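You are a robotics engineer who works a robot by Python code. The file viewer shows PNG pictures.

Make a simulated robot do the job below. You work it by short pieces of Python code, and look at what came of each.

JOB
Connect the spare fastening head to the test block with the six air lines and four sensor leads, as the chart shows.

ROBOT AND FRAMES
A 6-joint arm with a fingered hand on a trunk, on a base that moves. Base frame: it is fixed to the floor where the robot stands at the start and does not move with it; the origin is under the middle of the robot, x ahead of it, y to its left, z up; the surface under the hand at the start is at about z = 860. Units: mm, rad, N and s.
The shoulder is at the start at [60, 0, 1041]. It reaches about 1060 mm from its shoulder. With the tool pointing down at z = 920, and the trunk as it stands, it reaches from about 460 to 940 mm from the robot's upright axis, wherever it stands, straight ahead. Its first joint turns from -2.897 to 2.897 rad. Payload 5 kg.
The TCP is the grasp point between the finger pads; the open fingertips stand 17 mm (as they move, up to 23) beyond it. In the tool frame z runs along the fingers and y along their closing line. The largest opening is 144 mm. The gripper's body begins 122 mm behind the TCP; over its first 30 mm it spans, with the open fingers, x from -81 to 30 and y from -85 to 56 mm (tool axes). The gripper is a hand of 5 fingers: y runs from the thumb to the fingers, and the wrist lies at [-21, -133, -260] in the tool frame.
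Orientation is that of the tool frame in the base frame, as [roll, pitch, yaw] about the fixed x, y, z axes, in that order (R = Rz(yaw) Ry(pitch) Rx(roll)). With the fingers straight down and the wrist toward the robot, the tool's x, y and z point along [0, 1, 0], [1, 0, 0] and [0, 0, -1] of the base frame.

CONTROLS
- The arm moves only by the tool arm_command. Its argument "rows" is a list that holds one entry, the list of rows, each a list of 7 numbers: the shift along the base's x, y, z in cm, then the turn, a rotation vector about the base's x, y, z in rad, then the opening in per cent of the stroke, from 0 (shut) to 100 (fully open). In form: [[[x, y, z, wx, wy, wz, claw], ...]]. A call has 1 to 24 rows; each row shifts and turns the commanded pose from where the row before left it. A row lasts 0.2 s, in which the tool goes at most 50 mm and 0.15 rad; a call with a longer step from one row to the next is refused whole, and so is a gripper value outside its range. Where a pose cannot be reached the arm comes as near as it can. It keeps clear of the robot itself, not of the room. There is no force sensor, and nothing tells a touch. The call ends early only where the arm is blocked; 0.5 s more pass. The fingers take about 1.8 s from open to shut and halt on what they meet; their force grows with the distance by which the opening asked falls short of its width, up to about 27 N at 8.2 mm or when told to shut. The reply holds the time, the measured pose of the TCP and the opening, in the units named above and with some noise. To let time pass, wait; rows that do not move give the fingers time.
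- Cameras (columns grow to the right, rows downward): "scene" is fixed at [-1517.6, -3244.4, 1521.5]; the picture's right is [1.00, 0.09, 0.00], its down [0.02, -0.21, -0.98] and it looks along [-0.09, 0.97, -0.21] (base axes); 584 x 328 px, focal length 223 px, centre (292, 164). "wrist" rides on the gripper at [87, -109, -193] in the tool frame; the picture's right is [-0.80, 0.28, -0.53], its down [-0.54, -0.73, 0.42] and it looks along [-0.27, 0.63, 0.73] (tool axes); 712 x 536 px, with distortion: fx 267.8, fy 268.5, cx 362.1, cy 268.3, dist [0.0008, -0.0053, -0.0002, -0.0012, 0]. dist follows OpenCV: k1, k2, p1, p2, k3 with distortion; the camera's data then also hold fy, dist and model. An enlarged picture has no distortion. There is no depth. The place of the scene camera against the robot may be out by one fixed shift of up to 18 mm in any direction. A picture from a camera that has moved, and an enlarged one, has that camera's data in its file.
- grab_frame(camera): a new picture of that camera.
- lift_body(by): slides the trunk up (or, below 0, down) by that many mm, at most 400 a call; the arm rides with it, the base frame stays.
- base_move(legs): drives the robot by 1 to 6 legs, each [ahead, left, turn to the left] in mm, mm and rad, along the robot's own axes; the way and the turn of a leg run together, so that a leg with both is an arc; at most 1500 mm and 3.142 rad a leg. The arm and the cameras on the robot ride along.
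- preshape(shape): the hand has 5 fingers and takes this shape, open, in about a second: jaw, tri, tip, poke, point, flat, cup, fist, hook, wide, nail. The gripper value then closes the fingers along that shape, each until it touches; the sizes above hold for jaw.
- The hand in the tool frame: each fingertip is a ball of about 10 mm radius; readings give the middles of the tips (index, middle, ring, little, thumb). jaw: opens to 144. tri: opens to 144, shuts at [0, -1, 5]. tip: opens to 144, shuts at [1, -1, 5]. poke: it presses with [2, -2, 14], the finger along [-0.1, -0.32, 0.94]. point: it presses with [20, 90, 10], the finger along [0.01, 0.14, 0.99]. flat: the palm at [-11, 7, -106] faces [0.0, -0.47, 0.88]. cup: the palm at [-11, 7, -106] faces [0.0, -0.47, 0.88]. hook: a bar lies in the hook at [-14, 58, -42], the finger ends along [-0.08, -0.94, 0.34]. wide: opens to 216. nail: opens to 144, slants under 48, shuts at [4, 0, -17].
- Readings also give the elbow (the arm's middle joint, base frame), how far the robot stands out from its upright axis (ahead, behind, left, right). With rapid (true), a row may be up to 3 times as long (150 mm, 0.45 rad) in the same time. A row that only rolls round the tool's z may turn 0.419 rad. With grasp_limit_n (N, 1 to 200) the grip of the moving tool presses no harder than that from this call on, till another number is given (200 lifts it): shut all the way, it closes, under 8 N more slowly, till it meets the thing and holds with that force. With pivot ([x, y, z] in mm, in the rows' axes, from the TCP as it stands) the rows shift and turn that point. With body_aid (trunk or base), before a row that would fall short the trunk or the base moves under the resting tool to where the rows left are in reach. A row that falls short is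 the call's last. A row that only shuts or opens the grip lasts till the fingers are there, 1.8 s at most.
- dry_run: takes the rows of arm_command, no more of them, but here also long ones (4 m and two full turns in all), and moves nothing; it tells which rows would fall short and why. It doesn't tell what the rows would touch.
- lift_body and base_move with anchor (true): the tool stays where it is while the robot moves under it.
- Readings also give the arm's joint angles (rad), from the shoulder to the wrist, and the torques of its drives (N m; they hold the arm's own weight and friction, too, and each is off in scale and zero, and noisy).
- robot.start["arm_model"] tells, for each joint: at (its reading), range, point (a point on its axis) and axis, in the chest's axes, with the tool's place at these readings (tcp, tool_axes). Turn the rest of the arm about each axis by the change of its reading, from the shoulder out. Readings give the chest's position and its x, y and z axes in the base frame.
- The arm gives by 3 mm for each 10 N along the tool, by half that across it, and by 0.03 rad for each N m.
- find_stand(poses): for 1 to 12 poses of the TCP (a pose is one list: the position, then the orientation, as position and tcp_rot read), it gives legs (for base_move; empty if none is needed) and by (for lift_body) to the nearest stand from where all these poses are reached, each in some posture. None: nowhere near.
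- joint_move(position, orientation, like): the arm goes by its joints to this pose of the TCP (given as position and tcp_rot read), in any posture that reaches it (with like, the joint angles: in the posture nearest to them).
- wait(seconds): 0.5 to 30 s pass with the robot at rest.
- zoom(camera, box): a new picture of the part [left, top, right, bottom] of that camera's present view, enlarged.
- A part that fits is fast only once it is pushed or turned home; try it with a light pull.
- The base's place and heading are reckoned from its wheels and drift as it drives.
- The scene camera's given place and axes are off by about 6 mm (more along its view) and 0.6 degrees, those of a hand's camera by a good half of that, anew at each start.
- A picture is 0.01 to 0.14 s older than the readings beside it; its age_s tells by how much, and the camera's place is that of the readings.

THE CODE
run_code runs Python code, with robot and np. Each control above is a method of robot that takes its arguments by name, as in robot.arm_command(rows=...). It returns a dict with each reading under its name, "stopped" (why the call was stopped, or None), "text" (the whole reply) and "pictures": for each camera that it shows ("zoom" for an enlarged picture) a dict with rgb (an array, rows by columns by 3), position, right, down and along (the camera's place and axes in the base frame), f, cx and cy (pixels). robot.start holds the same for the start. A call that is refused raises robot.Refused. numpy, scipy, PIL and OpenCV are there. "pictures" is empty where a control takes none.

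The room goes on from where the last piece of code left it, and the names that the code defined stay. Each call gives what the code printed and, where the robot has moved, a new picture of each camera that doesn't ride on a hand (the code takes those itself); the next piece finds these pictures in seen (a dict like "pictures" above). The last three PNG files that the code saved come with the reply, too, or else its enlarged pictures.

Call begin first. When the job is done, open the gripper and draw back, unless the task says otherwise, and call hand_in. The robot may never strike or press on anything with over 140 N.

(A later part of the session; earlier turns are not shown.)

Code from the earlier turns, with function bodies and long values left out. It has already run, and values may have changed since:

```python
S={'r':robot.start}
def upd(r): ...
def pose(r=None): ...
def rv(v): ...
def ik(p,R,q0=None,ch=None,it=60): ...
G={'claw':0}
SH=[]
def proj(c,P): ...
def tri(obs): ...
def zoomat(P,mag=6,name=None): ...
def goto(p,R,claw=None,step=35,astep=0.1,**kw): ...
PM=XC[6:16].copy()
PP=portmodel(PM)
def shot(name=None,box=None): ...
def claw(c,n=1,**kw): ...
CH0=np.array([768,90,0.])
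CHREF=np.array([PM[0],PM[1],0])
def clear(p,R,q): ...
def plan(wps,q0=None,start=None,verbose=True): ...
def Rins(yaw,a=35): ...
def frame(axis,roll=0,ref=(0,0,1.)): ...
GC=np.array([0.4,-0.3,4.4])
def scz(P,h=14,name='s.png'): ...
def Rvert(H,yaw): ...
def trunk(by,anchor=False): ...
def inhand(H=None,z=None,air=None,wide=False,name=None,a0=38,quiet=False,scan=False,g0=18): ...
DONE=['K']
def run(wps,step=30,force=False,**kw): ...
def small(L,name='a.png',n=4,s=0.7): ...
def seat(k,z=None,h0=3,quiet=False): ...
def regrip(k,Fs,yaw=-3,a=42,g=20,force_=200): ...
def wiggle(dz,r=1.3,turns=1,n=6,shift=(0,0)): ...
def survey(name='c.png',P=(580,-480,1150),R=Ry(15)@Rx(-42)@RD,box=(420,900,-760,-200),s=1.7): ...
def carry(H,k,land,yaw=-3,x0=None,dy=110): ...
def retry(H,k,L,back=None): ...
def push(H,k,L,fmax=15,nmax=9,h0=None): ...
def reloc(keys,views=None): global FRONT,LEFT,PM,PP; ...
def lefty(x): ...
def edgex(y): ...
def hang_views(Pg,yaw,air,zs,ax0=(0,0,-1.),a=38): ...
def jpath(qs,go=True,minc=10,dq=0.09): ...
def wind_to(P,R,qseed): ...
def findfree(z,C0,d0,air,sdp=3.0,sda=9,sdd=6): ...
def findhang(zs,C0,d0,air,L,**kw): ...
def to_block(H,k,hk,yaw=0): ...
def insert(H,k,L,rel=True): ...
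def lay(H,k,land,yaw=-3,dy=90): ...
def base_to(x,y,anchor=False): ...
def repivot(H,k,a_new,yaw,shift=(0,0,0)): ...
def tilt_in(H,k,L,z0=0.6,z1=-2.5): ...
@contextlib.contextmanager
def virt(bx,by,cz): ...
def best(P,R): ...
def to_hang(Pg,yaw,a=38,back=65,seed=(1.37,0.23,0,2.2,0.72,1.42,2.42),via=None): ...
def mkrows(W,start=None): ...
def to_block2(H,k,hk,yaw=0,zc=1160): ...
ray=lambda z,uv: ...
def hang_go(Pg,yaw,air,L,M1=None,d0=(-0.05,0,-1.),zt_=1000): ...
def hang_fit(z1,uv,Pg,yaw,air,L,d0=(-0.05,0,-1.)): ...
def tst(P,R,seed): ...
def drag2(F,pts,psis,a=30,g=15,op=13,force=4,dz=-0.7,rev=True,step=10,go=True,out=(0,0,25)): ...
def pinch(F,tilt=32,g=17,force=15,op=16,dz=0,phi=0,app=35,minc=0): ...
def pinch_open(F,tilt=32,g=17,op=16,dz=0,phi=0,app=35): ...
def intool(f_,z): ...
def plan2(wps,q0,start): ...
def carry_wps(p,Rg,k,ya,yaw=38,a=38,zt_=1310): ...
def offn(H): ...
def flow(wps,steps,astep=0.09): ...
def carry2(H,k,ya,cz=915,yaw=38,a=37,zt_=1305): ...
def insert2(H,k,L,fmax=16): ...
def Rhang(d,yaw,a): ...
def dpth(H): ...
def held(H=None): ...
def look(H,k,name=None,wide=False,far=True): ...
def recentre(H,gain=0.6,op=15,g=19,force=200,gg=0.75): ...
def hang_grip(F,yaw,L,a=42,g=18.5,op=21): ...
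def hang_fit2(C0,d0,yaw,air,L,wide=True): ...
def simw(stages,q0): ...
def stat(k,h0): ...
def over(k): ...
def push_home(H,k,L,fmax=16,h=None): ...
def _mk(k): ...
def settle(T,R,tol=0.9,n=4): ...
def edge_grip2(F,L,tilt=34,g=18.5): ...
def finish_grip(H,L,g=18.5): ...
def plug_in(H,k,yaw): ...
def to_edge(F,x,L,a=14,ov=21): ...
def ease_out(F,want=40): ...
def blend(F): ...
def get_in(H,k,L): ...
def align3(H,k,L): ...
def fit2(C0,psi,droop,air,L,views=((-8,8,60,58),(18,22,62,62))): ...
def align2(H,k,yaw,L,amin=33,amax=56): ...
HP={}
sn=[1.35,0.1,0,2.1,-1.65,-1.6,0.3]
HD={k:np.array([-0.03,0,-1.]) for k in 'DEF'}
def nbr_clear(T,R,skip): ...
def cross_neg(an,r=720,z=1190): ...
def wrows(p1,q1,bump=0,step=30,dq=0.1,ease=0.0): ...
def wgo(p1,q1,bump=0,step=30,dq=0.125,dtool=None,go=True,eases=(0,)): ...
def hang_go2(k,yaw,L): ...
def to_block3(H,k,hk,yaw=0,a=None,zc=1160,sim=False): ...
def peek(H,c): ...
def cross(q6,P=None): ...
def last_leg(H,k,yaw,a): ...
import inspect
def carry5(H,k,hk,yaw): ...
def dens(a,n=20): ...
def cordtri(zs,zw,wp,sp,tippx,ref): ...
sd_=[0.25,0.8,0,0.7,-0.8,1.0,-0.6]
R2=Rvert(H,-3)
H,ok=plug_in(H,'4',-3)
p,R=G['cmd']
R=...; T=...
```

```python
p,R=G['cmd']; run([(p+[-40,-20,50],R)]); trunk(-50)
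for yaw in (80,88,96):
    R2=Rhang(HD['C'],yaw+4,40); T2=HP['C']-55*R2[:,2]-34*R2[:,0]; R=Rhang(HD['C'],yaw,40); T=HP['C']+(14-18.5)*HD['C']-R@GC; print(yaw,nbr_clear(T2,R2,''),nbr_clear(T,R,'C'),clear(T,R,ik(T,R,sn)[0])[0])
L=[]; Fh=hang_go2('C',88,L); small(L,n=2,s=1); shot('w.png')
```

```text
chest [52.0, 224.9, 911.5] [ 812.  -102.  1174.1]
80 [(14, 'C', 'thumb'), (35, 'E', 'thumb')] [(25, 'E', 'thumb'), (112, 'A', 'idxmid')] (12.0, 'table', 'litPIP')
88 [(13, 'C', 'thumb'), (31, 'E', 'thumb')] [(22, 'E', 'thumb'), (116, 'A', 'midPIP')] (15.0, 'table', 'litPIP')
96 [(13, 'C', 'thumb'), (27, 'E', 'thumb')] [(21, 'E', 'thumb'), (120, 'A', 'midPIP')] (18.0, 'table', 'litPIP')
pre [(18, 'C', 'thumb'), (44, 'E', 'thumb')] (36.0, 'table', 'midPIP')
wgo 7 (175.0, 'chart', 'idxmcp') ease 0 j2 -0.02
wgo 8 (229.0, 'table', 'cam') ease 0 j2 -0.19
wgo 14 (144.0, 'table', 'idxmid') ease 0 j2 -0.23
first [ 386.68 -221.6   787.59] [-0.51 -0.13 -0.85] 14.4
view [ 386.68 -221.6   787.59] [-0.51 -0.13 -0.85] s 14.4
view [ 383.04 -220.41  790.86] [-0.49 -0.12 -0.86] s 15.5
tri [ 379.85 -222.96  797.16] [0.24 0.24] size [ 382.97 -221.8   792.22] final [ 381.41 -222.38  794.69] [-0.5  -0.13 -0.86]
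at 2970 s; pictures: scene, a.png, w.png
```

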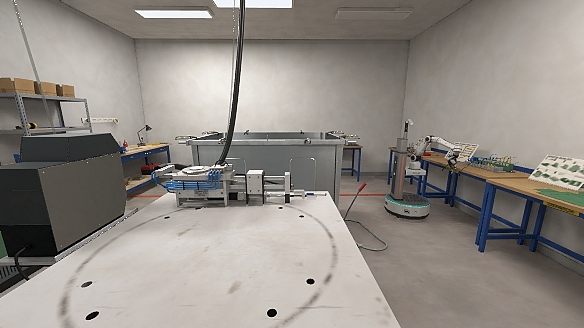

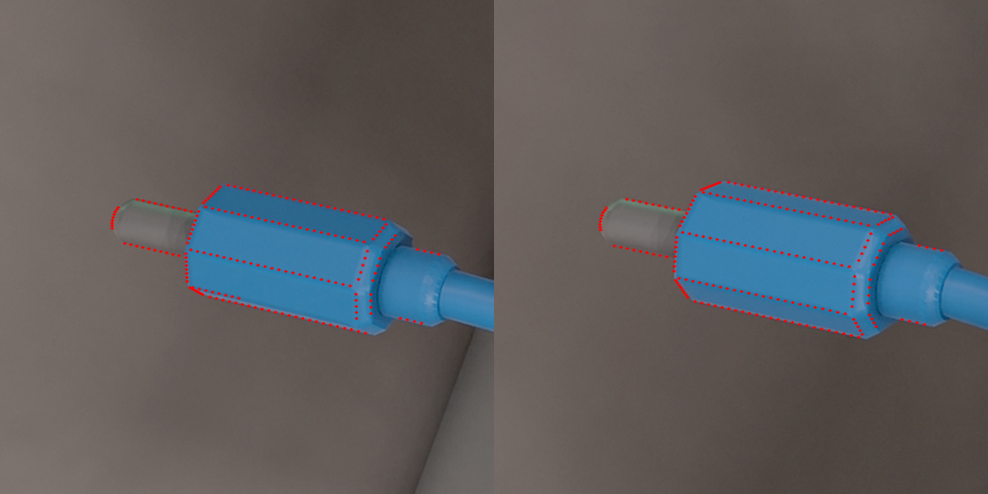

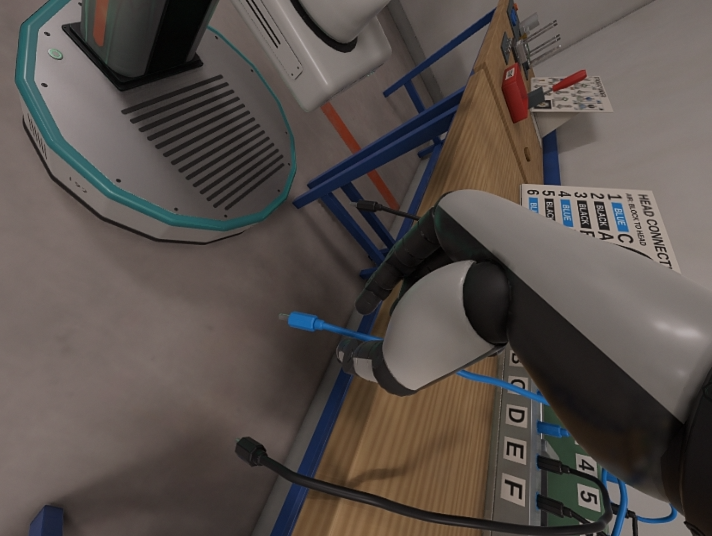

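```python
L=[]
H=hang_grip(Fh,88,L,a=40,g=18.5,op=18)
p,R=G['cmd']; d0=HD['C']; d=np.array([-0.48,-0.03,-0.876]); w=np.cross(d0,d)
R2=rv(np.radians(-8)*d)@rv(w)@R; T=p+[-4,66,-1]
print(nbr_clear(T,R2,'C'),clear(T,R2,ik(T,R2)[0])[0]); assert clear(T,R2,ik(T,R2)[0])[0][0]>5
run([(p+[-5,3,45],R),(T+[-5,3,45],R2),(T,R2)],step=12); upd(robot.wait(seconds=0.7)); held()
claw(18,grasp_limit_n=5); upd(robot.wait(seconds=0.7))
back=np.cross(R2[:,1],d); back*=-np.sign(back@R2[:,2])
run([(T+back*22,R2),(T+back*24-50*d+[-10,0,0],R2)],step=10); upd(robot.wait(seconds=1.0))
shot('w.png'); scz(np.array([420,-150,830.]),h=12,name='s.png')
Cn=HP['C']+[-4,66,-1]; za=zoomat(Cn,6); f_=findfree(za,Cn,d,True,sdp=6,sda=10,sdd=10); print(f_['C'],f_['M'][:,2],f_['s']); small([f_['im']],n=1,s=1)
```

```text
an 6 (16.0, 'table', 'litPIP')
settle 3 [-0.78 -0.44  1.46] cmd [ 0.03 -0.13 -0.14]
shut [ 381.3 -221.7  804.5] 10.9 [ 2.4 13.4  5.8] [  0.1 -17.5   4.1] [ -1.33 -25.63 -12.64   0.95  -0.65   0.26]
hand tip [25.13 -2.46 26.75] tilt 41.3 skew -2.0 grip -18.1 off [-0.39  0.29  0.46] pri [ 0.48  0.62 -0.09] 139 / 227 41:12.7 42:12.5 41:12.4
   dp -0.6
settle 0 [-0.57  0.31 -0.01] cmd [ 0.61 -0.44 -0.13]
shut [ 381.8 -221.3  804.2] 8.8 [ 0.7 13.   6.2] [  0.1 -16.3   4. ] [ -1.28 -25.6  -12.61   1.02  -0.63   0.27]
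hand tip [25.52 -2.4  27.26] tilt 41.2 skew -1.7 grip -19.3 off [-0.1  -0.17  0.1 ] pri [-0.28  0.12 -0.47] 133 / 227 41:13.0 41:13.0 41:13.0
   dp -0.1
settle 1 [-0.07 -0.34 -0.04] cmd [0.82 0.1  0.99]
shut [ 382.1 -221.7  803.2] 9.5 [ 0.7 12.5  6.1] [ -0.3 -18.2   4.6] [ -1.35 -25.59 -12.69   1.    -0.62   0.24]
hand tip [26.39 -2.13 26.33] tilt 41.3 skew -0.9 grip -19.3 off [ 1.    0.83 -1.12] pri [ 1.39  0.25 -0.48] 146 / 227 41:13.7 41:13.6 41:13.5
   dp 1.5
full [ 382.2 -221.7  803.2] 8.0 [ 2.1 12.3  5.9] [  0.  -16.2   3.9] [ -1.22 -25.67 -12.75   0.99  -0.69   0.29]
hand tip [26.83 -3.47 26.08] tilt 40.8 skew -4.5 grip -19.2 off [ 0.58  0.68 -0.59] pri [ 1.13 -0.15 -0.27] 142 / 227 41:13.4 40:13.4 41:13.4
   dp 0.8
[(62, 'A', 'midPIP'), (66, 'E', 'thbase')] (22.0, 'table', 'litPIP')
[ 384.84 -145.57  786.2 ] [-0.48 -0.02 -0.88] 13.878745199388485
at 3000 s; pictures: scene, w.png, s.png, a.png
```

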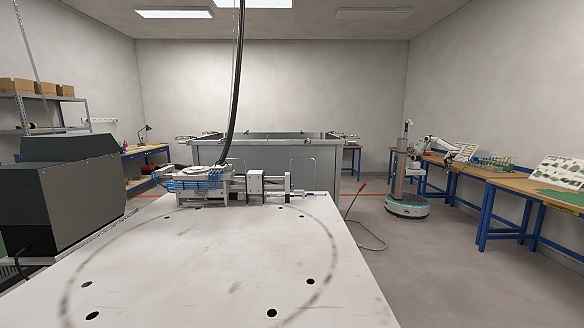

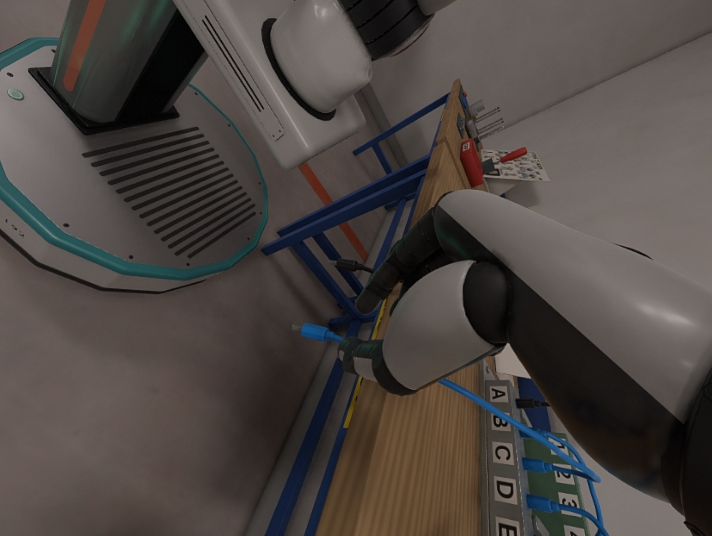

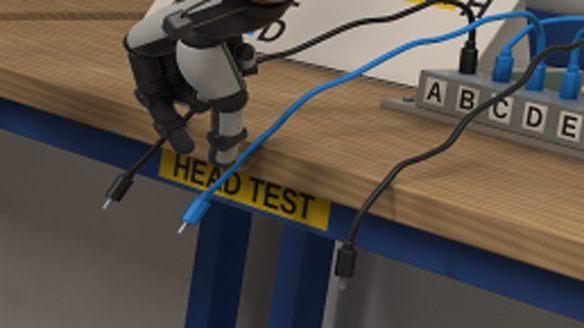

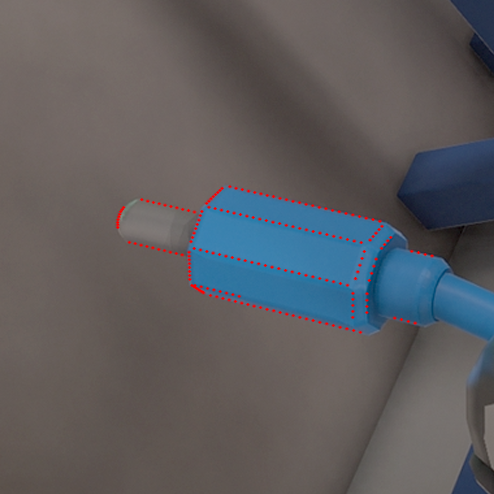

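```python
HP['C']=f_['C']+[-3,-2,4]; HD['C']=f_['M'][:,2]
p,R=G['cmd']; run([(p+[-15,0,70],R)])
L=[]; Fh=hang_go2('E',92,L); small(L,n=2,s=1); shot('w.png')
```

```text
pre [(23, 'E', 'idx'), (70, 'C', 'idxmid')] (57.0, 'table', 'ringPIP')
wgo 5 (132.0, 'table', 'thIP') ease 0 j2 0.33
first [ 379.15 -246.8   707.45] [ 0.77 -0.18 -0.61] 0.2
Traceback (most recent call last):
  File "code270", line 3, in <module>
    L=[]; Fh=hang_go2('E',92,L); small(L,n=2,s=1); shot('w.png')
             ~~~~~~~~^^^^^^^^^^
  File "code234", line 24, in hang_go2
    Fh=hang_fit2(Pg,HD[k],yaw-12,True,L); HP[k]=Fh['C']; HD[k]=Fh['M'][:,2]; return Fh
  File "code184", line 6, in hang_fit2
    if f_['s']<6: L.append(f_['im']); raise RuntimeError('poor fit')
                                      ^^^^^^^^^^^^^^^^^^^^^^^^^^^^^^
RuntimeError: poor fit
at 3006 s; pictures: scene, 3785_zoom.png
```

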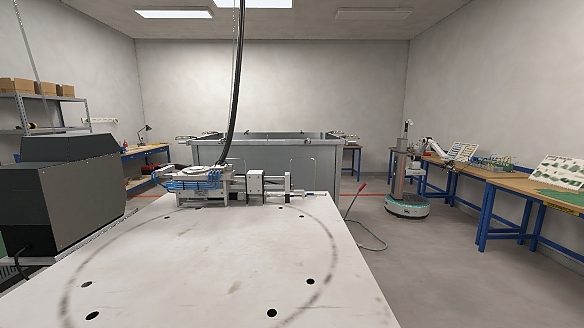

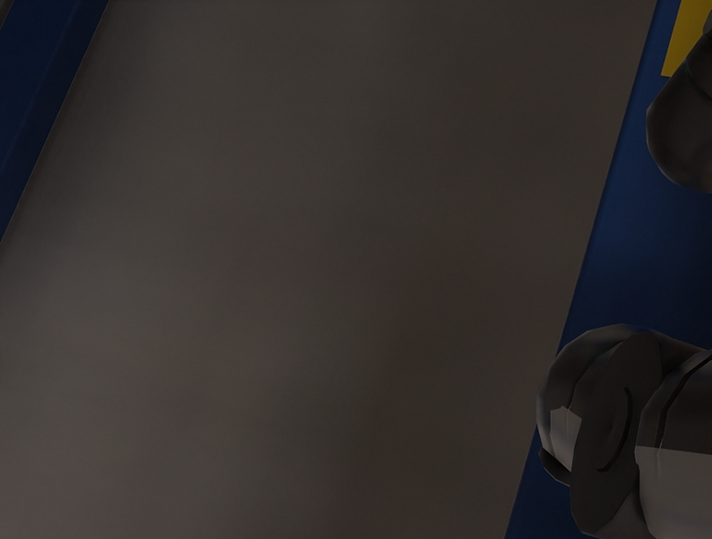

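```python
zw=shot('w.png'); zs=scz(np.array([420,-280,830.]),h=12,name='s.png'); print(pose()[0],HP['E'],proj(zw,HP['E']))
```

```text
[ 380.7 -266.7  826.1] [ 404.09 -272.57  764.77] [305.72 325.42]
at 3006 s; pictures: w.png, s.png
```

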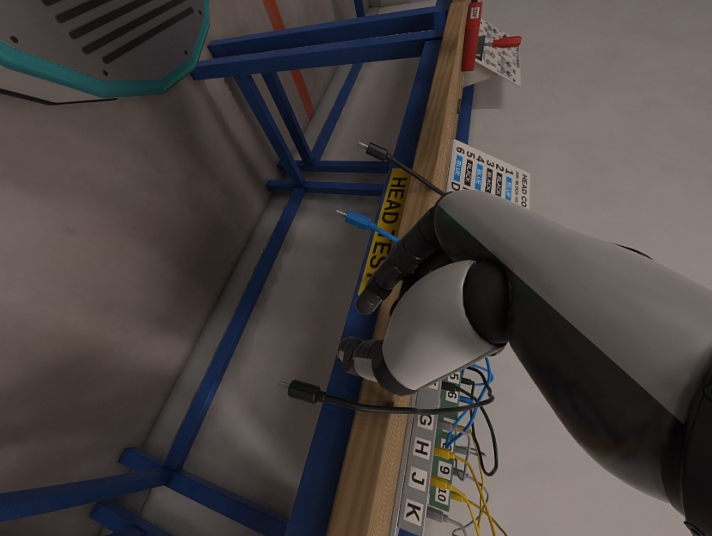

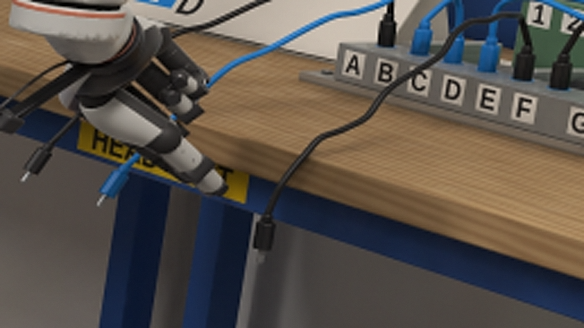

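```python
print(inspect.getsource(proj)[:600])
off=np.array([115,183])-proj(zs,HP['C']); zz=zoomat(zw['position']+250*ray(zw,(304,391)),4)
import cv2
Pe,e=tri([(zw,(304,391)),(zs,np.array([265,235])-off)]); print(off,Pe,e,edgex(Pe[1]))
f_=findfree(zz,Pe,HD['E'],True,sdp=6,sda=10,sdd=10); print(f_['C'],f_['M'][:,2],f_['s']); small([f_['im']],n=1,s=1)
```

```text
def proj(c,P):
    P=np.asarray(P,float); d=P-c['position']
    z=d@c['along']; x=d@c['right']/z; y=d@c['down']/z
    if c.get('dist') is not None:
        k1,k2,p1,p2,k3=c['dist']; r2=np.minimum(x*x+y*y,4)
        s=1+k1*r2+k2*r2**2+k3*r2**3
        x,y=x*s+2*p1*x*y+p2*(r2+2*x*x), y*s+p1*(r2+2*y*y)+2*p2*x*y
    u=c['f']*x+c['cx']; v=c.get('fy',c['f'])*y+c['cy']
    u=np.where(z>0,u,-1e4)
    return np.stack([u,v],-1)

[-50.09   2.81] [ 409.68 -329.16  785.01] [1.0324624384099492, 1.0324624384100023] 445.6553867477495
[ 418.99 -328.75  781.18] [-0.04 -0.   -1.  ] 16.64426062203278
at 3006 s; pictures: a.png
```

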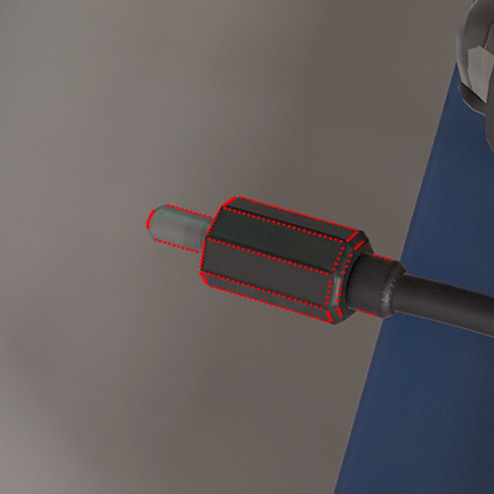

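```python
HP['E']=np.array([413.5,-329.,783.5]); HD['E']=f_['M'][:,2]
for yaw in (70,80,90,100):
    R=Rhang(HD['E'],yaw,48); T=HP['E']+(14-18.5)*HD['E']-R@GC; q,e=ik(T,R,sn)
    print(yaw,nbr_clear(T,R,'E'),clear(T,R,q)[0],np.round(q,2),round(e,1))
p,R=G['cmd']; run([(p+[-25,0,70],R)])
L=[]; Fh=hang_go2('E',86,L); small(L,n=2,s=1); shot('w.png')
```

```text
70 [(105, 'C', 'idxmcp'), (206, 'A', 'idxmcp')] (7.0, 'table', 'ringPIP') [ 1.37  0.67  0.    1.38 -1.73 -1.81  0.6 ] 0.0
80 [(113, 'C', 'idxmid'), (216, 'A', 'idxmcp')] (13.0, 'table', 'ringPIP') [ 1.36  0.78  0.    1.21 -1.69 -2.04  0.67] 0.0
90 [(117, 'C', 'idxmid'), (225, 'A', 'idxmid')] (19.0, 'table', 'ringPIP') [ 1.34  0.89  0.    1.01 -1.6  -2.3   0.78] 0.0
100 [(123, 'C', 'midPIP'), (229, 'A', 'midPIP')] (24.0, 'table', 'litPIP') [ 1.31  1.03  0.    0.77 -1.38 -2.65  1.01] 0.0
pre [(21, 'E', 'idx'), (115, 'C', 'idxmid')] (51.0, 'table', 'midPIP')
wgo 4 (124.0, 'table', 'idxmid') ease 0 j2 0.46
first [ 419.16 -327.07  779.76] [-0.04 -0.01 -1.  ] 17.2
view [ 419.16 -327.07  779.76] [-0.04 -0.01 -1.  ] s 17.2
view [ 415.41 -324.95  782.97] [-0.03 -0.01 -1.  ] s 16.2
tri [ 407.   -329.29  786.98] [0.75 0.75] size [ 414.48 -327.06  782.86] final [ 410.74 -328.17  784.92] [-0.04 -0.01 -1.  ]
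Traceback (most recent call last):
  File "code273", line 6, in <module>
    L=[]; Fh=hang_go2('E',86,L); small(L,n=2,s=1); shot('w.png')
             ~~~~~~~~^^^^^^^^^^
  File "code234", line 24, in hang_go2
    Fh=hang_fit2(Pg,HD[k],yaw-12,True,L); HP[k]=Fh['C']; HD[k]=Fh['M'][:,2]; return Fh
  File "code184", line 12, in hang_fit2
    Cf=0.5*C+0.5*Cm; print('tri',C,np.array(e),'size',Cm,'final',Cf,d); assert min(f['s'] for f in Fs)>5 and np.linalg.norm(C-Cm)<8
                                                                               ^^^^^^^^^^^^^^^^^^^^^^^^^^^^^^^^^^^^^^^^^^^^^^^^^^^^
AssertionError
at 3013 s; pictures: scene, 3796_zoom.png, 3799_zoom.png
```

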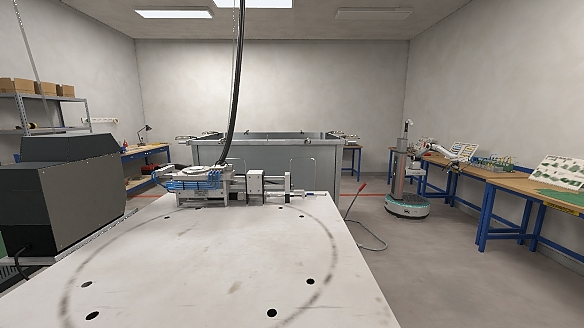

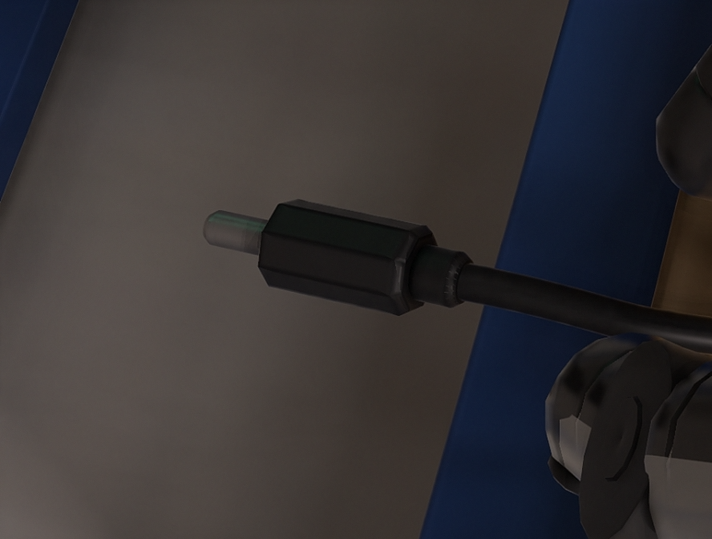

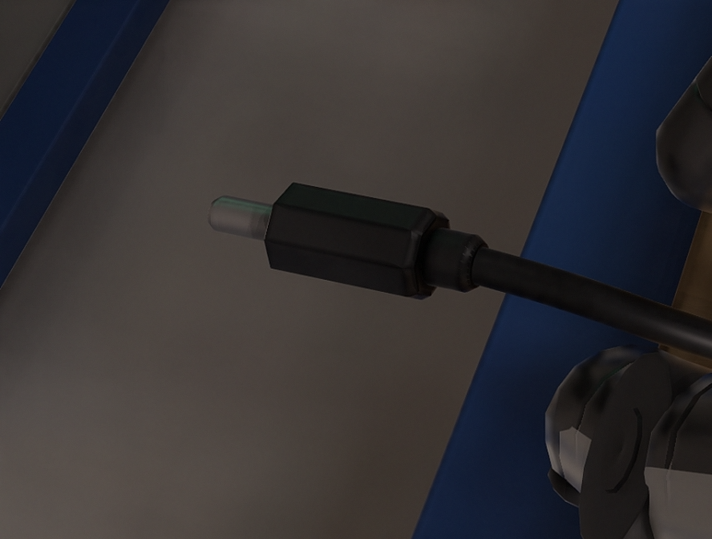

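```python
Cf=0.62*np.array([414.48,-327.06,782.86])+0.38*np.array([407.,-329.29,786.98]); d=np.array([-0.035,-0.01,-1.]); d/=np.linalg.norm(d)
zb=zoomat(Cf,6); f_=findfree(zb,Cf,d,True); print(f_['C'],f_['s'])
Fh=dict(C=Cf,O=Cf+14*d,M=frame(d,0,f_['M'][:,1]),air=True); HP['E']=Cf; HD['E']=d
L=[]
try: H=hang_grip(Fh,86,L,a=47,g=18.5,op=18)
finally:
    small(L,n=3,s=0.9); shot('w.png')
to_block3(H,'3','E',yaw=10,sim=True)
```

```text
[ 415.39 -324.97  782.96] 16.471805499188694
an -17 (13.0, 'table', 'ringPIP')
settle 2 [ 0.08 -0.65 -0.1 ] cmd [ 0.58 -0.81  1.21]
shut [ 409.  -327.3  792.4] 11.1 [ 0.9 13.6  5.5] [ -0.1 -16.    3.9] [ -1.37 -29.11 -12.79   1.93  -0.12   0.33]
hand tip [22.98 -1.17 26.14] tilt 48.2 skew -1.7 grip -16.8 off [ 1.91  0.56 -1.69] pri [0.93 0.06 0.43] 123 / 216 48:10.9 48:10.8 48:10.8
   dp 2.6
full [ 409.  -327.3  792.4] 9.5 [ 2.  14.3  5.1] [ -0.1 -14.6   3.5] [ -1.26 -28.98 -12.94   1.97  -0.16   0.35]
hand tip [22.86 -1.53 26.12] tilt 48.3 skew -4.1 grip -16.7 off [ 1.41  0.44 -1.22] pri [ 0.74 -0.28  0.56] 126 / 216 48:11.2 48:11.2 48:10.9
   dp 1.9
wp [ 887.31  -96.69 1060.31] q [ 0.26  0.61  0.    0.88 -0.63  0.85 -0.78] err 0.0 jump 0.04 |j6| 0.85 lim 0.85 (101.0, 'chart', 'palm')
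wp [ 899.31  -96.69 1032.31] q [ 0.25  0.64  0.    0.9  -0.65  0.8  -0.73] err 0.0 jump 0.05 |j6| 0.80 lim 0.87 (77.0, 'block', 'thIP')
wp [899.31 -96.69 984.31] q [ 0.25  0.63  0.    1.04 -0.69  0.67 -0.6 ] err 0.0 jump 0.14 |j6| 0.67 lim 1.00 (30.0, 'block', 'thIP')
wgo 17 (146.0, 'table', 'thIP') ease 0 j2 0.03 [ 0.08 -0.03 -1.  ] [ 0.4  -0.04 -0.92] [ 0.46 -0.29 -0.84] [ 0.35 -0.53 -0.77]
wgo 7 (210.0, 'head', 'idxmid') ease 0 j2 0.03 [ 0.29 -0.55 -0.78] [ 0.24 -0.51 -0.83] [ 0.2  -0.45 -0.87] [ 0.17 -0.38 -0.91]
wgo 6 (129.0, 'chart', 'idxmcp') ease 0 j2 0.18 [ 0.13 -0.35 -0.93] [ 0.05 -0.26 -0.96] [-0.03 -0.16 -0.99]
at 3022 s; pictures: scene, a.png, w.png
```

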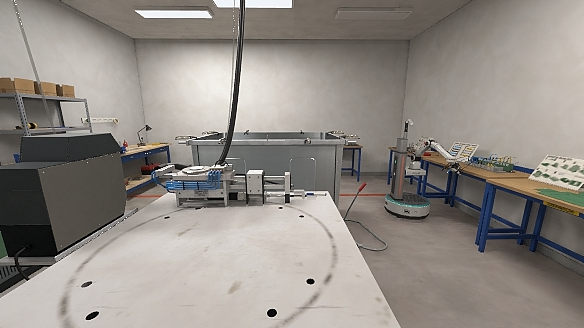

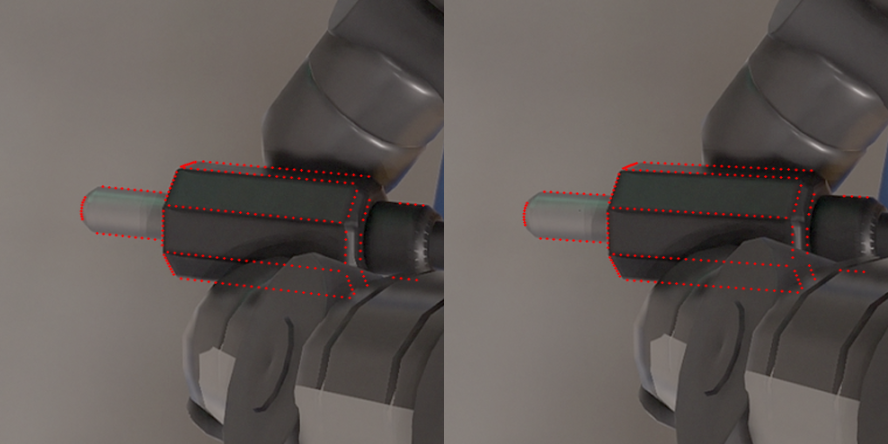

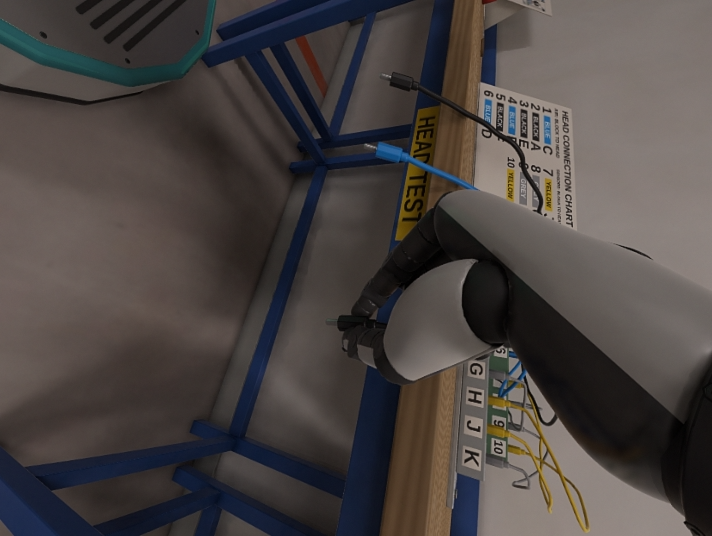

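```python
carry5(H,'3','E',10)
H=peek(H,[790,-130,1000])
```

```text
wp [ 887.31  -96.69 1060.31] q [ 0.26  0.61  0.    0.88 -0.63  0.85 -0.78] err 0.0 jump 0.04 |j6| 0.85 lim 0.85 (101.0, 'chart', 'palm')
wp [ 899.31  -96.69 1032.31] q [ 0.25  0.64  0.    0.9  -0.65  0.8  -0.73] err 0.0 jump 0.05 |j6| 0.80 lim 0.87 (77.0, 'block', 'thIP')
wp [899.31 -96.69 984.31] q [ 0.25  0.63  0.    1.04 -0.69  0.67 -0.6 ] err 0.0 jump 0.14 |j6| 0.67 lim 1.00 (30.0, 'block', 'thIP')
wgo 17 (146.0, 'table', 'thIP') ease 0 j2 0.03 [ 0.08 -0.03 -1.  ] [ 0.4  -0.04 -0.92] [ 0.46 -0.29 -0.84] [ 0.35 -0.53 -0.77]
wgo 7 (210.0, 'head', 'idxmid') ease 0 j2 0.03 [ 0.29 -0.55 -0.78] [ 0.24 -0.51 -0.83] [ 0.2  -0.45 -0.87] [ 0.17 -0.38 -0.91]
wgo 6 (129.0, 'chart', 'idxmcp') ease 0 j2 0.18 [ 0.13 -0.35 -0.93] [ 0.05 -0.26 -0.96] [-0.03 -0.16 -0.99]
wgo 17 (146.0, 'table', 'thIP') ease 0 j2 0.03 [ 0.08 -0.03 -1.  ] [ 0.4  -0.04 -0.92] [ 0.46 -0.29 -0.84] [ 0.35 -0.53 -0.77]
wgo 7 (210.0, 'head', 'idxmid') ease 0 j2 0.03 [ 0.29 -0.55 -0.78] [ 0.24 -0.51 -0.83] [ 0.2  -0.45 -0.87] [ 0.17 -0.38 -0.91]
wgo 6 (129.0, 'chart', 'idxmcp') ease 0 j2 0.18 [ 0.13 -0.35 -0.93] [ 0.05 -0.26 -0.96] [-0.03 -0.16 -0.99]
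hand tip [22.17 -1.67 25.79] tilt 48.8 skew -4.1 grip -16.3 off [ 1.86  0.21 -1.61] pri [ 0.36 -0.76 -0.82] 118 / 225 49:10.7 49:10.6 49:10.4
dp 2.5
at 3034 s; pictures: scene, a.png, w.png, s.png
```

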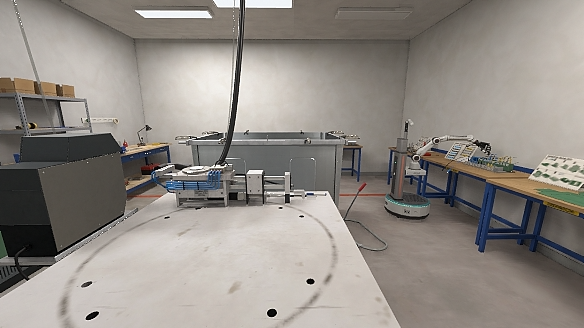

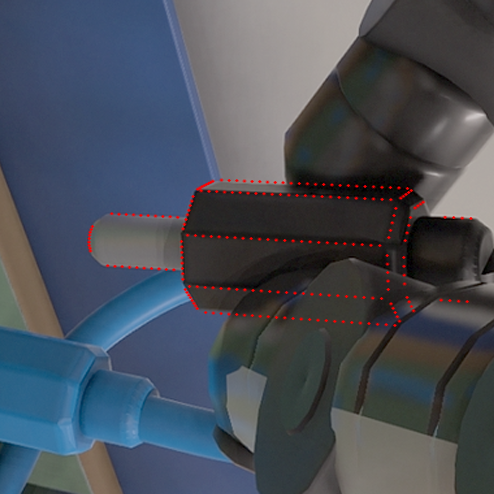

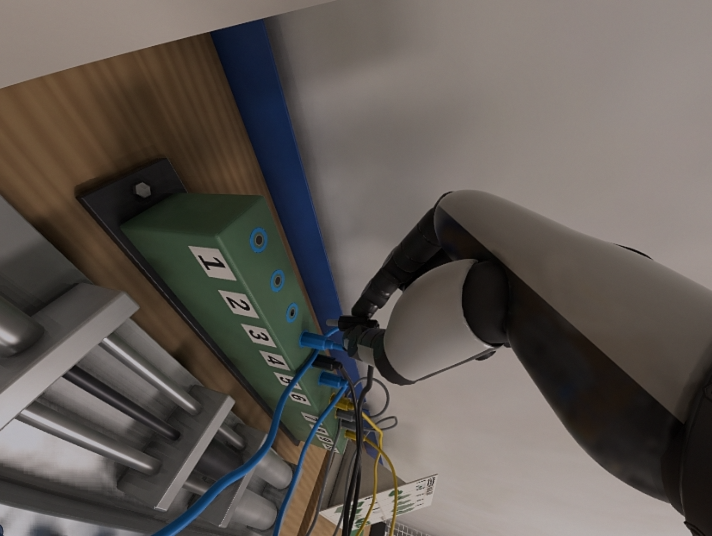

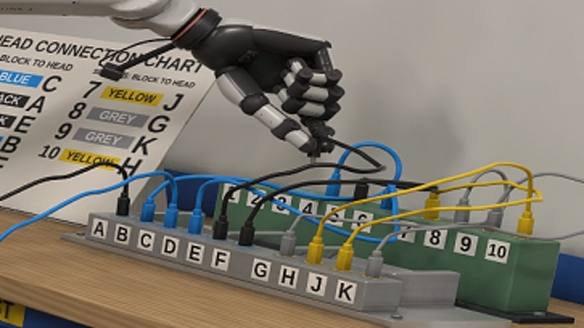

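```python
H,ok=plug_in(H,'3',10); print(ok,DONE)
```

```text
[(27.0, 'block', 'thIP'), (57.0, 'head', 'thIP')]
hand tip [22.18 -1.73 25.92] tilt 48.7 skew -4.3 grip -16.4 off [ 1.77  0.27 -1.53] pri [ 0.45 -0.84 -0.84] 122 / 225 49:8.7 49:8.7 49:8.4
rings [('3', np.float64(0.93)), ('2', np.float64(0.97))] dx [ 0.65 -1.1  -0.05] [ 0.08  0.08 -0.  ] res 0.3447299455336417
tip-port [-0.61  0.24  6.01] depth -0.58 lat -0.30 lean [-0.18 -0.01]
   dp 2.3 s 8.7
hand tip [22.18 -1.73 25.95] tilt 48.7 skew -4.4 grip -16.4 off [ 1.75  0.3  -1.51] pri [ 0.49 -0.85 -0.86] 114 / 225 49:8.9 49:8.7 48:8.5
rings [('3', np.float64(0.9)), ('2', np.float64(0.96))] dx [-0.19 -0.27 -0.11] [ 0.05  0.01 -0.04] res 0.5668698628353152
tip-port [-0.43 -0.18  3.46] depth -0.15 lat -0.44 lean [-0.23  0.03]
   dp 2.3 s 8.9
free [897.6 -97.6 998.3] 8.9 [ 0.4 13.6  5.7] [  0.2 -13.8   3.4] [ -1.3  -32.2  -18.06  -0.58  -2.51   0.31]
in [898.1 -96.4 992.1] 8.8 [ 0.4 13.6  5.7] [ -1.1 -13.7   2.7] [ -1.2  -30.81 -17.51  -0.47  -2.48   0.34]
F [-1.63  0.75  1.47]
hand tip [23.32 -3.1  24.95] tilt 43.8 skew -7.4 grip -17.4 off [ 1.02  0.6  -0.95] pri [ 1.01 -0.96 -0.37] 99 / 227 44:8.8 44:8.7 44:8.6
rings [('3', np.float64(0.82)), ('2', np.float64(0.94))] dx [-0.33 -0.65  0.11] [ 0.07 -0.05  0.03] res 0.23378843365967955
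tip-port [-1.53  1.85 -2.88] depth -2.40 lat 0.06 lean [-4.03  4.21]
   dp 1.4 s 8.8
entered True
gap 9.5 top [ 0.71 -0.04] over [-0.29 -1.39] s 7.9 F [-0.15  0.55  3.78] z 990.0
gap 6.6 top [0.69 0.38] over [ 0.4  -0.48] s 8.2 F [-0.63  0.42  5.21] z 986.4
gap 5.2 top [0.38 0.6 ] over [-2.52 -1.42] s 7.8 F [-0.58 -0.18  8.49] z 985.2
gap 4.5 top [0.36 0.46] over [-2.22 -1.43] s 7.9 F [-0.16 -0.93 11.06] z 984.5
gap 0.4 top [0.17 0.29] over [-1.43 -0.45] s 6.6 F [-1.1  -3.09 10.05] z 981.1
gap 0.1 top [ 0.73 -0.2 ] over [-1.23 -0.43] s 6.0 F [-1.88 -3.14 12.65] z 980.9
pull 981.9:2.9 982.1:1.6 982.3:0.3 982.9:-1.0 982.6:-3.3
seat 3 gap -0.2 xy [ 0.26 -0.07] lean [1.41 1.61] s 11.7
home True
True ['K', 'J', 'H', '10', 'G', '9', '8', '7', 'F', 'E', 'D', 'C', 'B', 'A', '6', '5', '4', '3']
at 3062 s; pictures: scene, a.png
```

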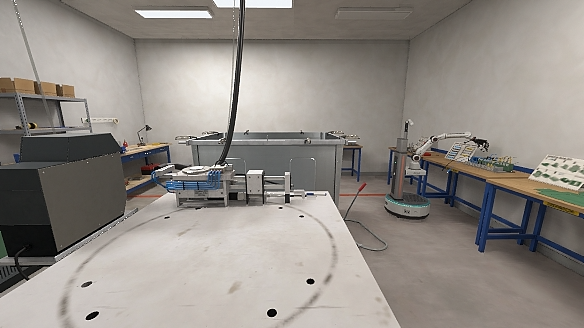

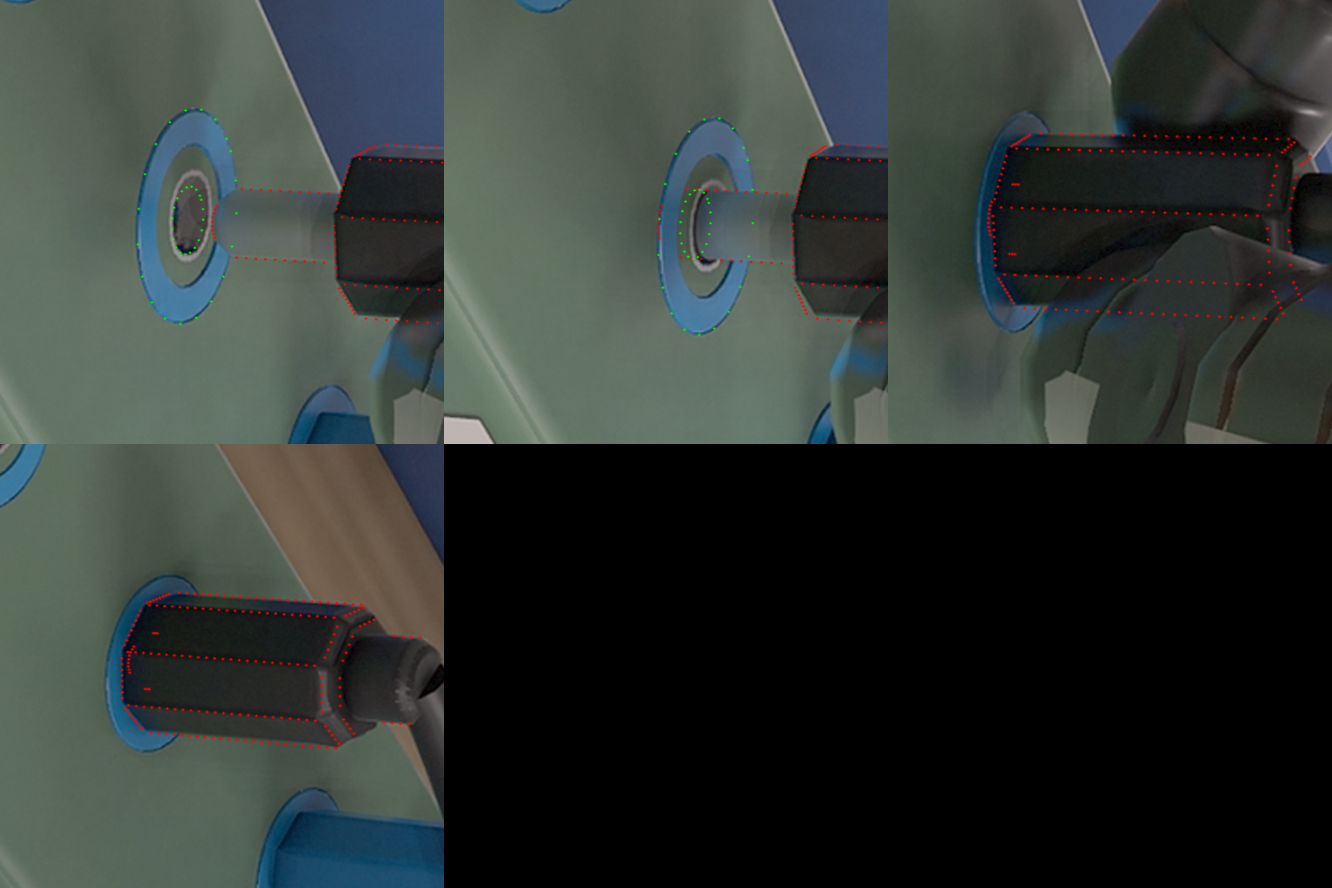

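```python
HP.pop('E',None)
p,R=G['cmd']; print(p-PP['3'],clear(p,R,S['r']['joint angles'])[:2])
T=p+[-50,-15,90]; print(clear(T,R,ik(T,R)[0])[:1]); run([(T,R)]); upd(robot.wait(seconds=0.5))
shot('w.png'); scz(np.array([640,-100,920.]),h=22,name='s.png')
for by in (227,280):
  with virt(50,by,912):
    for yaw in (90,100,110):
        R=Rhang(HD['A'],yaw,46); T=HP['A']+(14-18.5)*HD['A']-R@GC; q,e=ik(T,R,sn)
        print(by,yaw,nbr_clear(T,R,'A'),clear(T,R,q)[:2],np.round(q,2),round(e,1))
```

```text
[-10.84  45.37 107.86] [(77.0, 'chart', 'palm'), (112.0, 'block', 'thIP')]
[(131.0, 'chart', 'idxmcp')]
227 90 [(56, 'C', 'thIP')] [(10.0, 'table', 'ringPIP'), (252.0, 'self', 'idxmid')] [ 1.07  0.15  0.    2.02 -2.06 -1.83  0.8 ] 0.0
227 100 [(49, 'C', 'thbase')] [(15.0, 'table', 'litPIP'), (255.0, 'self', 'idxmid')] [ 1.06  0.26  0.    1.92 -2.02 -2.    0.79] 0.0
227 110 [(35, 'C', 'thbase')] [(18.0, 'table', 'litPIP'), (258.0, 'self', 'idxmid')] [ 1.03  0.35  0.    1.82 -1.96 -2.18  0.81] 0.0
280 90 [(56, 'C', 'thIP')] [(10.0, 'table', 'ringPIP'), (253.0, 'head', 'litPIP')] [ 1.12  0.27  0.    1.86 -2.05 -1.9   0.81] 0.0
280 100 [(49, 'C', 'thbase')] [(15.0, 'table', 'litPIP'), (256.0, 'head', 'litPIP')] [ 1.11  0.37  0.    1.75 -2.   -2.09  0.83] 0.0
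280 110 [(35, 'C', 'thbase')] [(18.0, 'table', 'litPIP'), (260.0, 'head', 'litPIP')] [ 1.08  0.47  0.    1.65 -1.92 -2.29  0.86] 0.0
at 3064 s; pictures: scene, w.png, s.png
```

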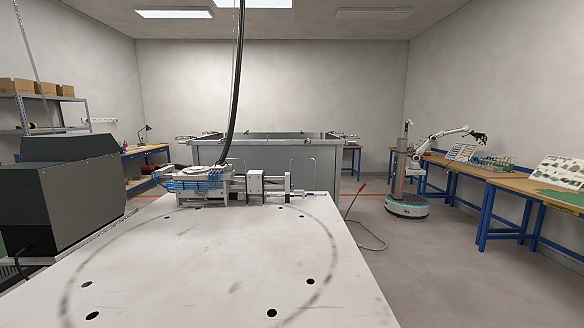

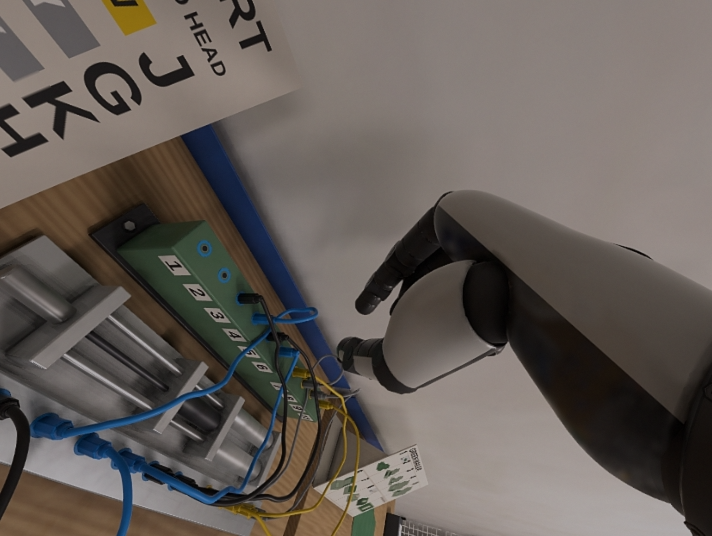

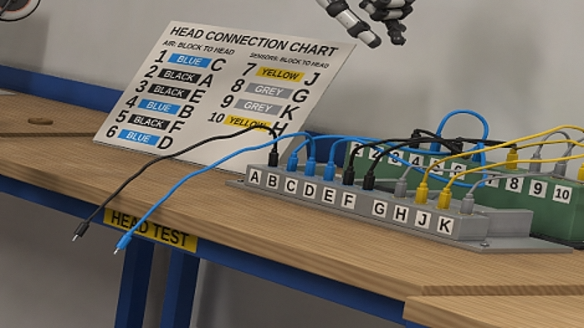

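```python
zw=shot(); an=PM[3]
b0=np.array([PM[0],PM[1],0])+(CH0-CHREF); print(b0)
cv=np.array([0.979,0.205,0]); s=(1128-865)/0.862; corner=np.r_[b0[:2],865]+s*(0.507*cv+[0,0,0.862]); print(corner,proj(zw,corner),proj(zw,np.r_[b0[:2],865]),proj(zw,(np.r_[b0[:2],865]+corner)/2))
prev=[z for z in SH[-140:] if z.get('dist') is not None and abs(z['tcp'][0][2]-1172)<6 and z['tcp'][0][0]>840]
print([(z['id'],z['tcp'][0].round(0),proj(z,corner).round(0)) for z in prev])
for k,yaws in (('2',(5,10,20,30)),('1',(10,20,30,40,50))):
  for yaw in yaws:
    for a in (44,50):
        R=Rins(yaw,a); T=PP[k]+[0,0,17]-R@GC; q,e=ik(T,R,sd_); back=-R[:,2]
        cs=[[c for c in clear(T+d,R,ik(T+d,R,q)[0]) if c[1]=='chart'][0] for d in (np.zeros(3),np.array([0,0,20.]),np.array([0,0,55.]),np.array([-12,0,85.]),back*14,back*14+[0,0,60],back*70+[0,0,30])]
        print(k,yaw,a,'q4 %.2f q6 %.2f'%(q[3],q[5]),[(int(c[0]),c[2]) for c in cs])
```

```text
[770.06  81.34   0.  ]
[ 921.5   113.05 1128.  ] [305.24  81.84] [-65.12 236.83] [118.25 157.13]
[(847, array([ 858., -148., 1173.]), array([206., -89.])), (870, array([ 853., -106., 1176.]), array([233.,  23.])), (911, array([ 852.,  -83., 1174.]), array([284.,  44.]))]
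2 5 44 q4 1.06 q6 0.78 [(35, 'palm2'), (43, 'palm'), (50, 'palm'), (62, 'palm'), (32, 'palm'), (45, 'palm'), (16, 'palm')]
2 5 50 q4 0.97 q6 0.84 [(49, 'palm2'), (56, 'palm'), (63, 'palm'), (75, 'palm'), (46, 'palm'), (59, 'palm'), (33, 'palm')]
2 10 44 q4 1.12 q6 0.68 [(41, 'palm'), (44, 'palm'), (52, 'palm'), (65, 'palm'), (33, 'palm'), (47, 'palm'), (24, 'palm')]
2 10 50 q4 1.03 q6 0.76 [(54, 'palm'), (57, 'palm'), (64, 'palm'), (77, 'palm'), (47, 'palm'), (61, 'palm'), (36, 'idxmcp')]
2 20 44 q4 1.20 q6 0.53 [(44, 'palm'), (48, 'palm'), (58, 'palm'), (69, 'idxmcp'), (37, 'palm'), (56, 'palm'), (22, 'idxmcp')]
2 20 50 q4 1.09 q6 0.67 [(56, 'palm'), (60, 'palm'), (69, 'palm'), (75, 'idxmcp'), (50, 'palm'), (65, 'idxmcp'), (34, 'idxmcp')]
2 30 44 q4 1.24 q6 0.50 [(50, 'palm'), (55, 'palm'), (63, 'idxmcp'), (69, 'idxmcp'), (46, 'palm'), (56, 'idxmcp'), (33, 'idxmcp')]
2 30 50 q4 1.11 q6 0.68 [(61, 'palm'), (65, 'palm'), (69, 'idxmcp'), (75, 'idxmcp'), (57, 'palm'), (63, 'idxmcp'), (43, 'idxmcp')]
1 10 44 q4 1.17 q6 0.71 [(0, 'palm'), (4, 'palm'), (16, 'palm'), (31, 'idxmcp'), (-7, 'palm'), (16, 'palm'), (-14, 'idxmcp')]
1 10 50 q4 1.09 q6 0.77 [(13, 'palm'), (17, 'palm'), (28, 'palm'), (38, 'idxmcp'), (7, 'palm'), (27, 'palm'), (-6, 'idxmcp')]
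1 20 44 q4 1.26 q6 0.54 [(5, 'palm'), (11, 'palm'), (25, 'palm'), (28, 'idxmcp'), (2, 'palm'), (16, 'idxmcp'), (-1, 'idxmcp')]
1 20 50 q4 1.17 q6 0.65 [(16, 'palm'), (22, 'palm'), (31, 'idxmcp'), (35, 'idxmcp'), (13, 'palm'), (23, 'idxmcp'), (4, 'idxmcp')]
1 30 44 q4 1.31 q6 0.47 [(13, 'palm'), (21, 'idxmcp'), (21, 'idxmcp'), (32, 'idxmcp'), (11, 'idxmcp'), (17, 'idxmcp'), (12, 'idxmid')]
1 30 50 q4 1.20 q6 0.63 [(22, 'palm'), (26, 'idxmcp'), (27, 'idxmcp'), (37, 'idxmcp'), (18, 'idxmcp'), (23, 'idxmcp'), (20, 'idxmid')]
1 40 44 q4 1.31 q6 0.54 [(18, 'idxmcp'), (18, 'idxmcp'), (24, 'idxmcp'), (40, 'idxmcp'), (9, 'idxmcp'), (25, 'idxmcp'), (18, 'idxmid')]
1 40 50 q4 1.18 q6 0.72 [(24, 'idxmcp'), (24, 'idxmcp'), (29, 'idxmcp'), (44, 'idxmcp'), (16, 'idxmcp'), (30, 'idxmcp'), (24, 'idxmid')]
1 50 44 q4 1.27 q6 0.71 [(19, 'idxmcp'), (22, 'idxmcp'), (32, 'idxmcp'), (51, 'idxmcp'), (15, 'idxmcp'), (38, 'idxmcp'), (30, 'idxmid')]
1 50 50 q4 1.13 q6 0.88 [(24, 'idxmcp'), (26, 'idxmcp'), (36, 'idxmcp'), (54, 'idxmcp'), (20, 'idxmcp'), (41, 'idxmcp'), (34, 'idxmid')]
at 3064 s; pictures: none, as the robot has not moved
```

```python
def letgo(k,L):
    claw(18,grasp_limit_n=200); p,R=G['cmd']; back=-R[:,2].copy()
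    if k=='1': W=[p+back*6+[0,0,14],p+back*8+[-6,0,60]]
    else: W=[p+back*18+[0,0,6],p+back*30+[-8,0,55]]
    for T in W: assert [c for c in clear(T,R,ik(T,R)[0]) if c[1]=='chart'][0][0]>8
    goto(W[0],R,step=8); goto(W[1],R,step=15); upd(robot.wait(seconds=0.5))
    z=zoomat(PP[k]+[0,0,12],6); L.append((255*(z['rgb'][:,86:625]/255.)**0.6).astype(np.uint8)); DONE.append(k)
L=[]; Fh=hang_go2('A',102,L); small(L,n=2,s=1); shot('w.png')
```

```text
pre [(19, 'A', 'idx'), (72, 'C', 'thIP')] (50.0, 'table', 'thIP')
wgo 6 (133.0, 'chart', 'idxmcp') ease 0 j2 -0.01
wgo 8 (177.0, 'chart', 'idxmcp') ease 0 j2 -0.20
wgo 16 (144.0, 'table', 'idxmid') ease 0.25 j2 -0.33
first [374.58 -37.95 782.11] [-0.47  0.02 -0.88] 15.0
view [374.58 -37.95 782.11] [-0.47  0.02 -0.88] s 15.0
view [374.24 -35.81 782.64] [-0.47  0.01 -0.88] s 15.8
tri [370.93 -40.85 787.87] [0.23 0.23] size [372.82 -38.64 784.89] final [371.88 -39.74 786.38] [-0.47  0.01 -0.88]
at 3079 s; pictures: scene, a.png, w.png
```

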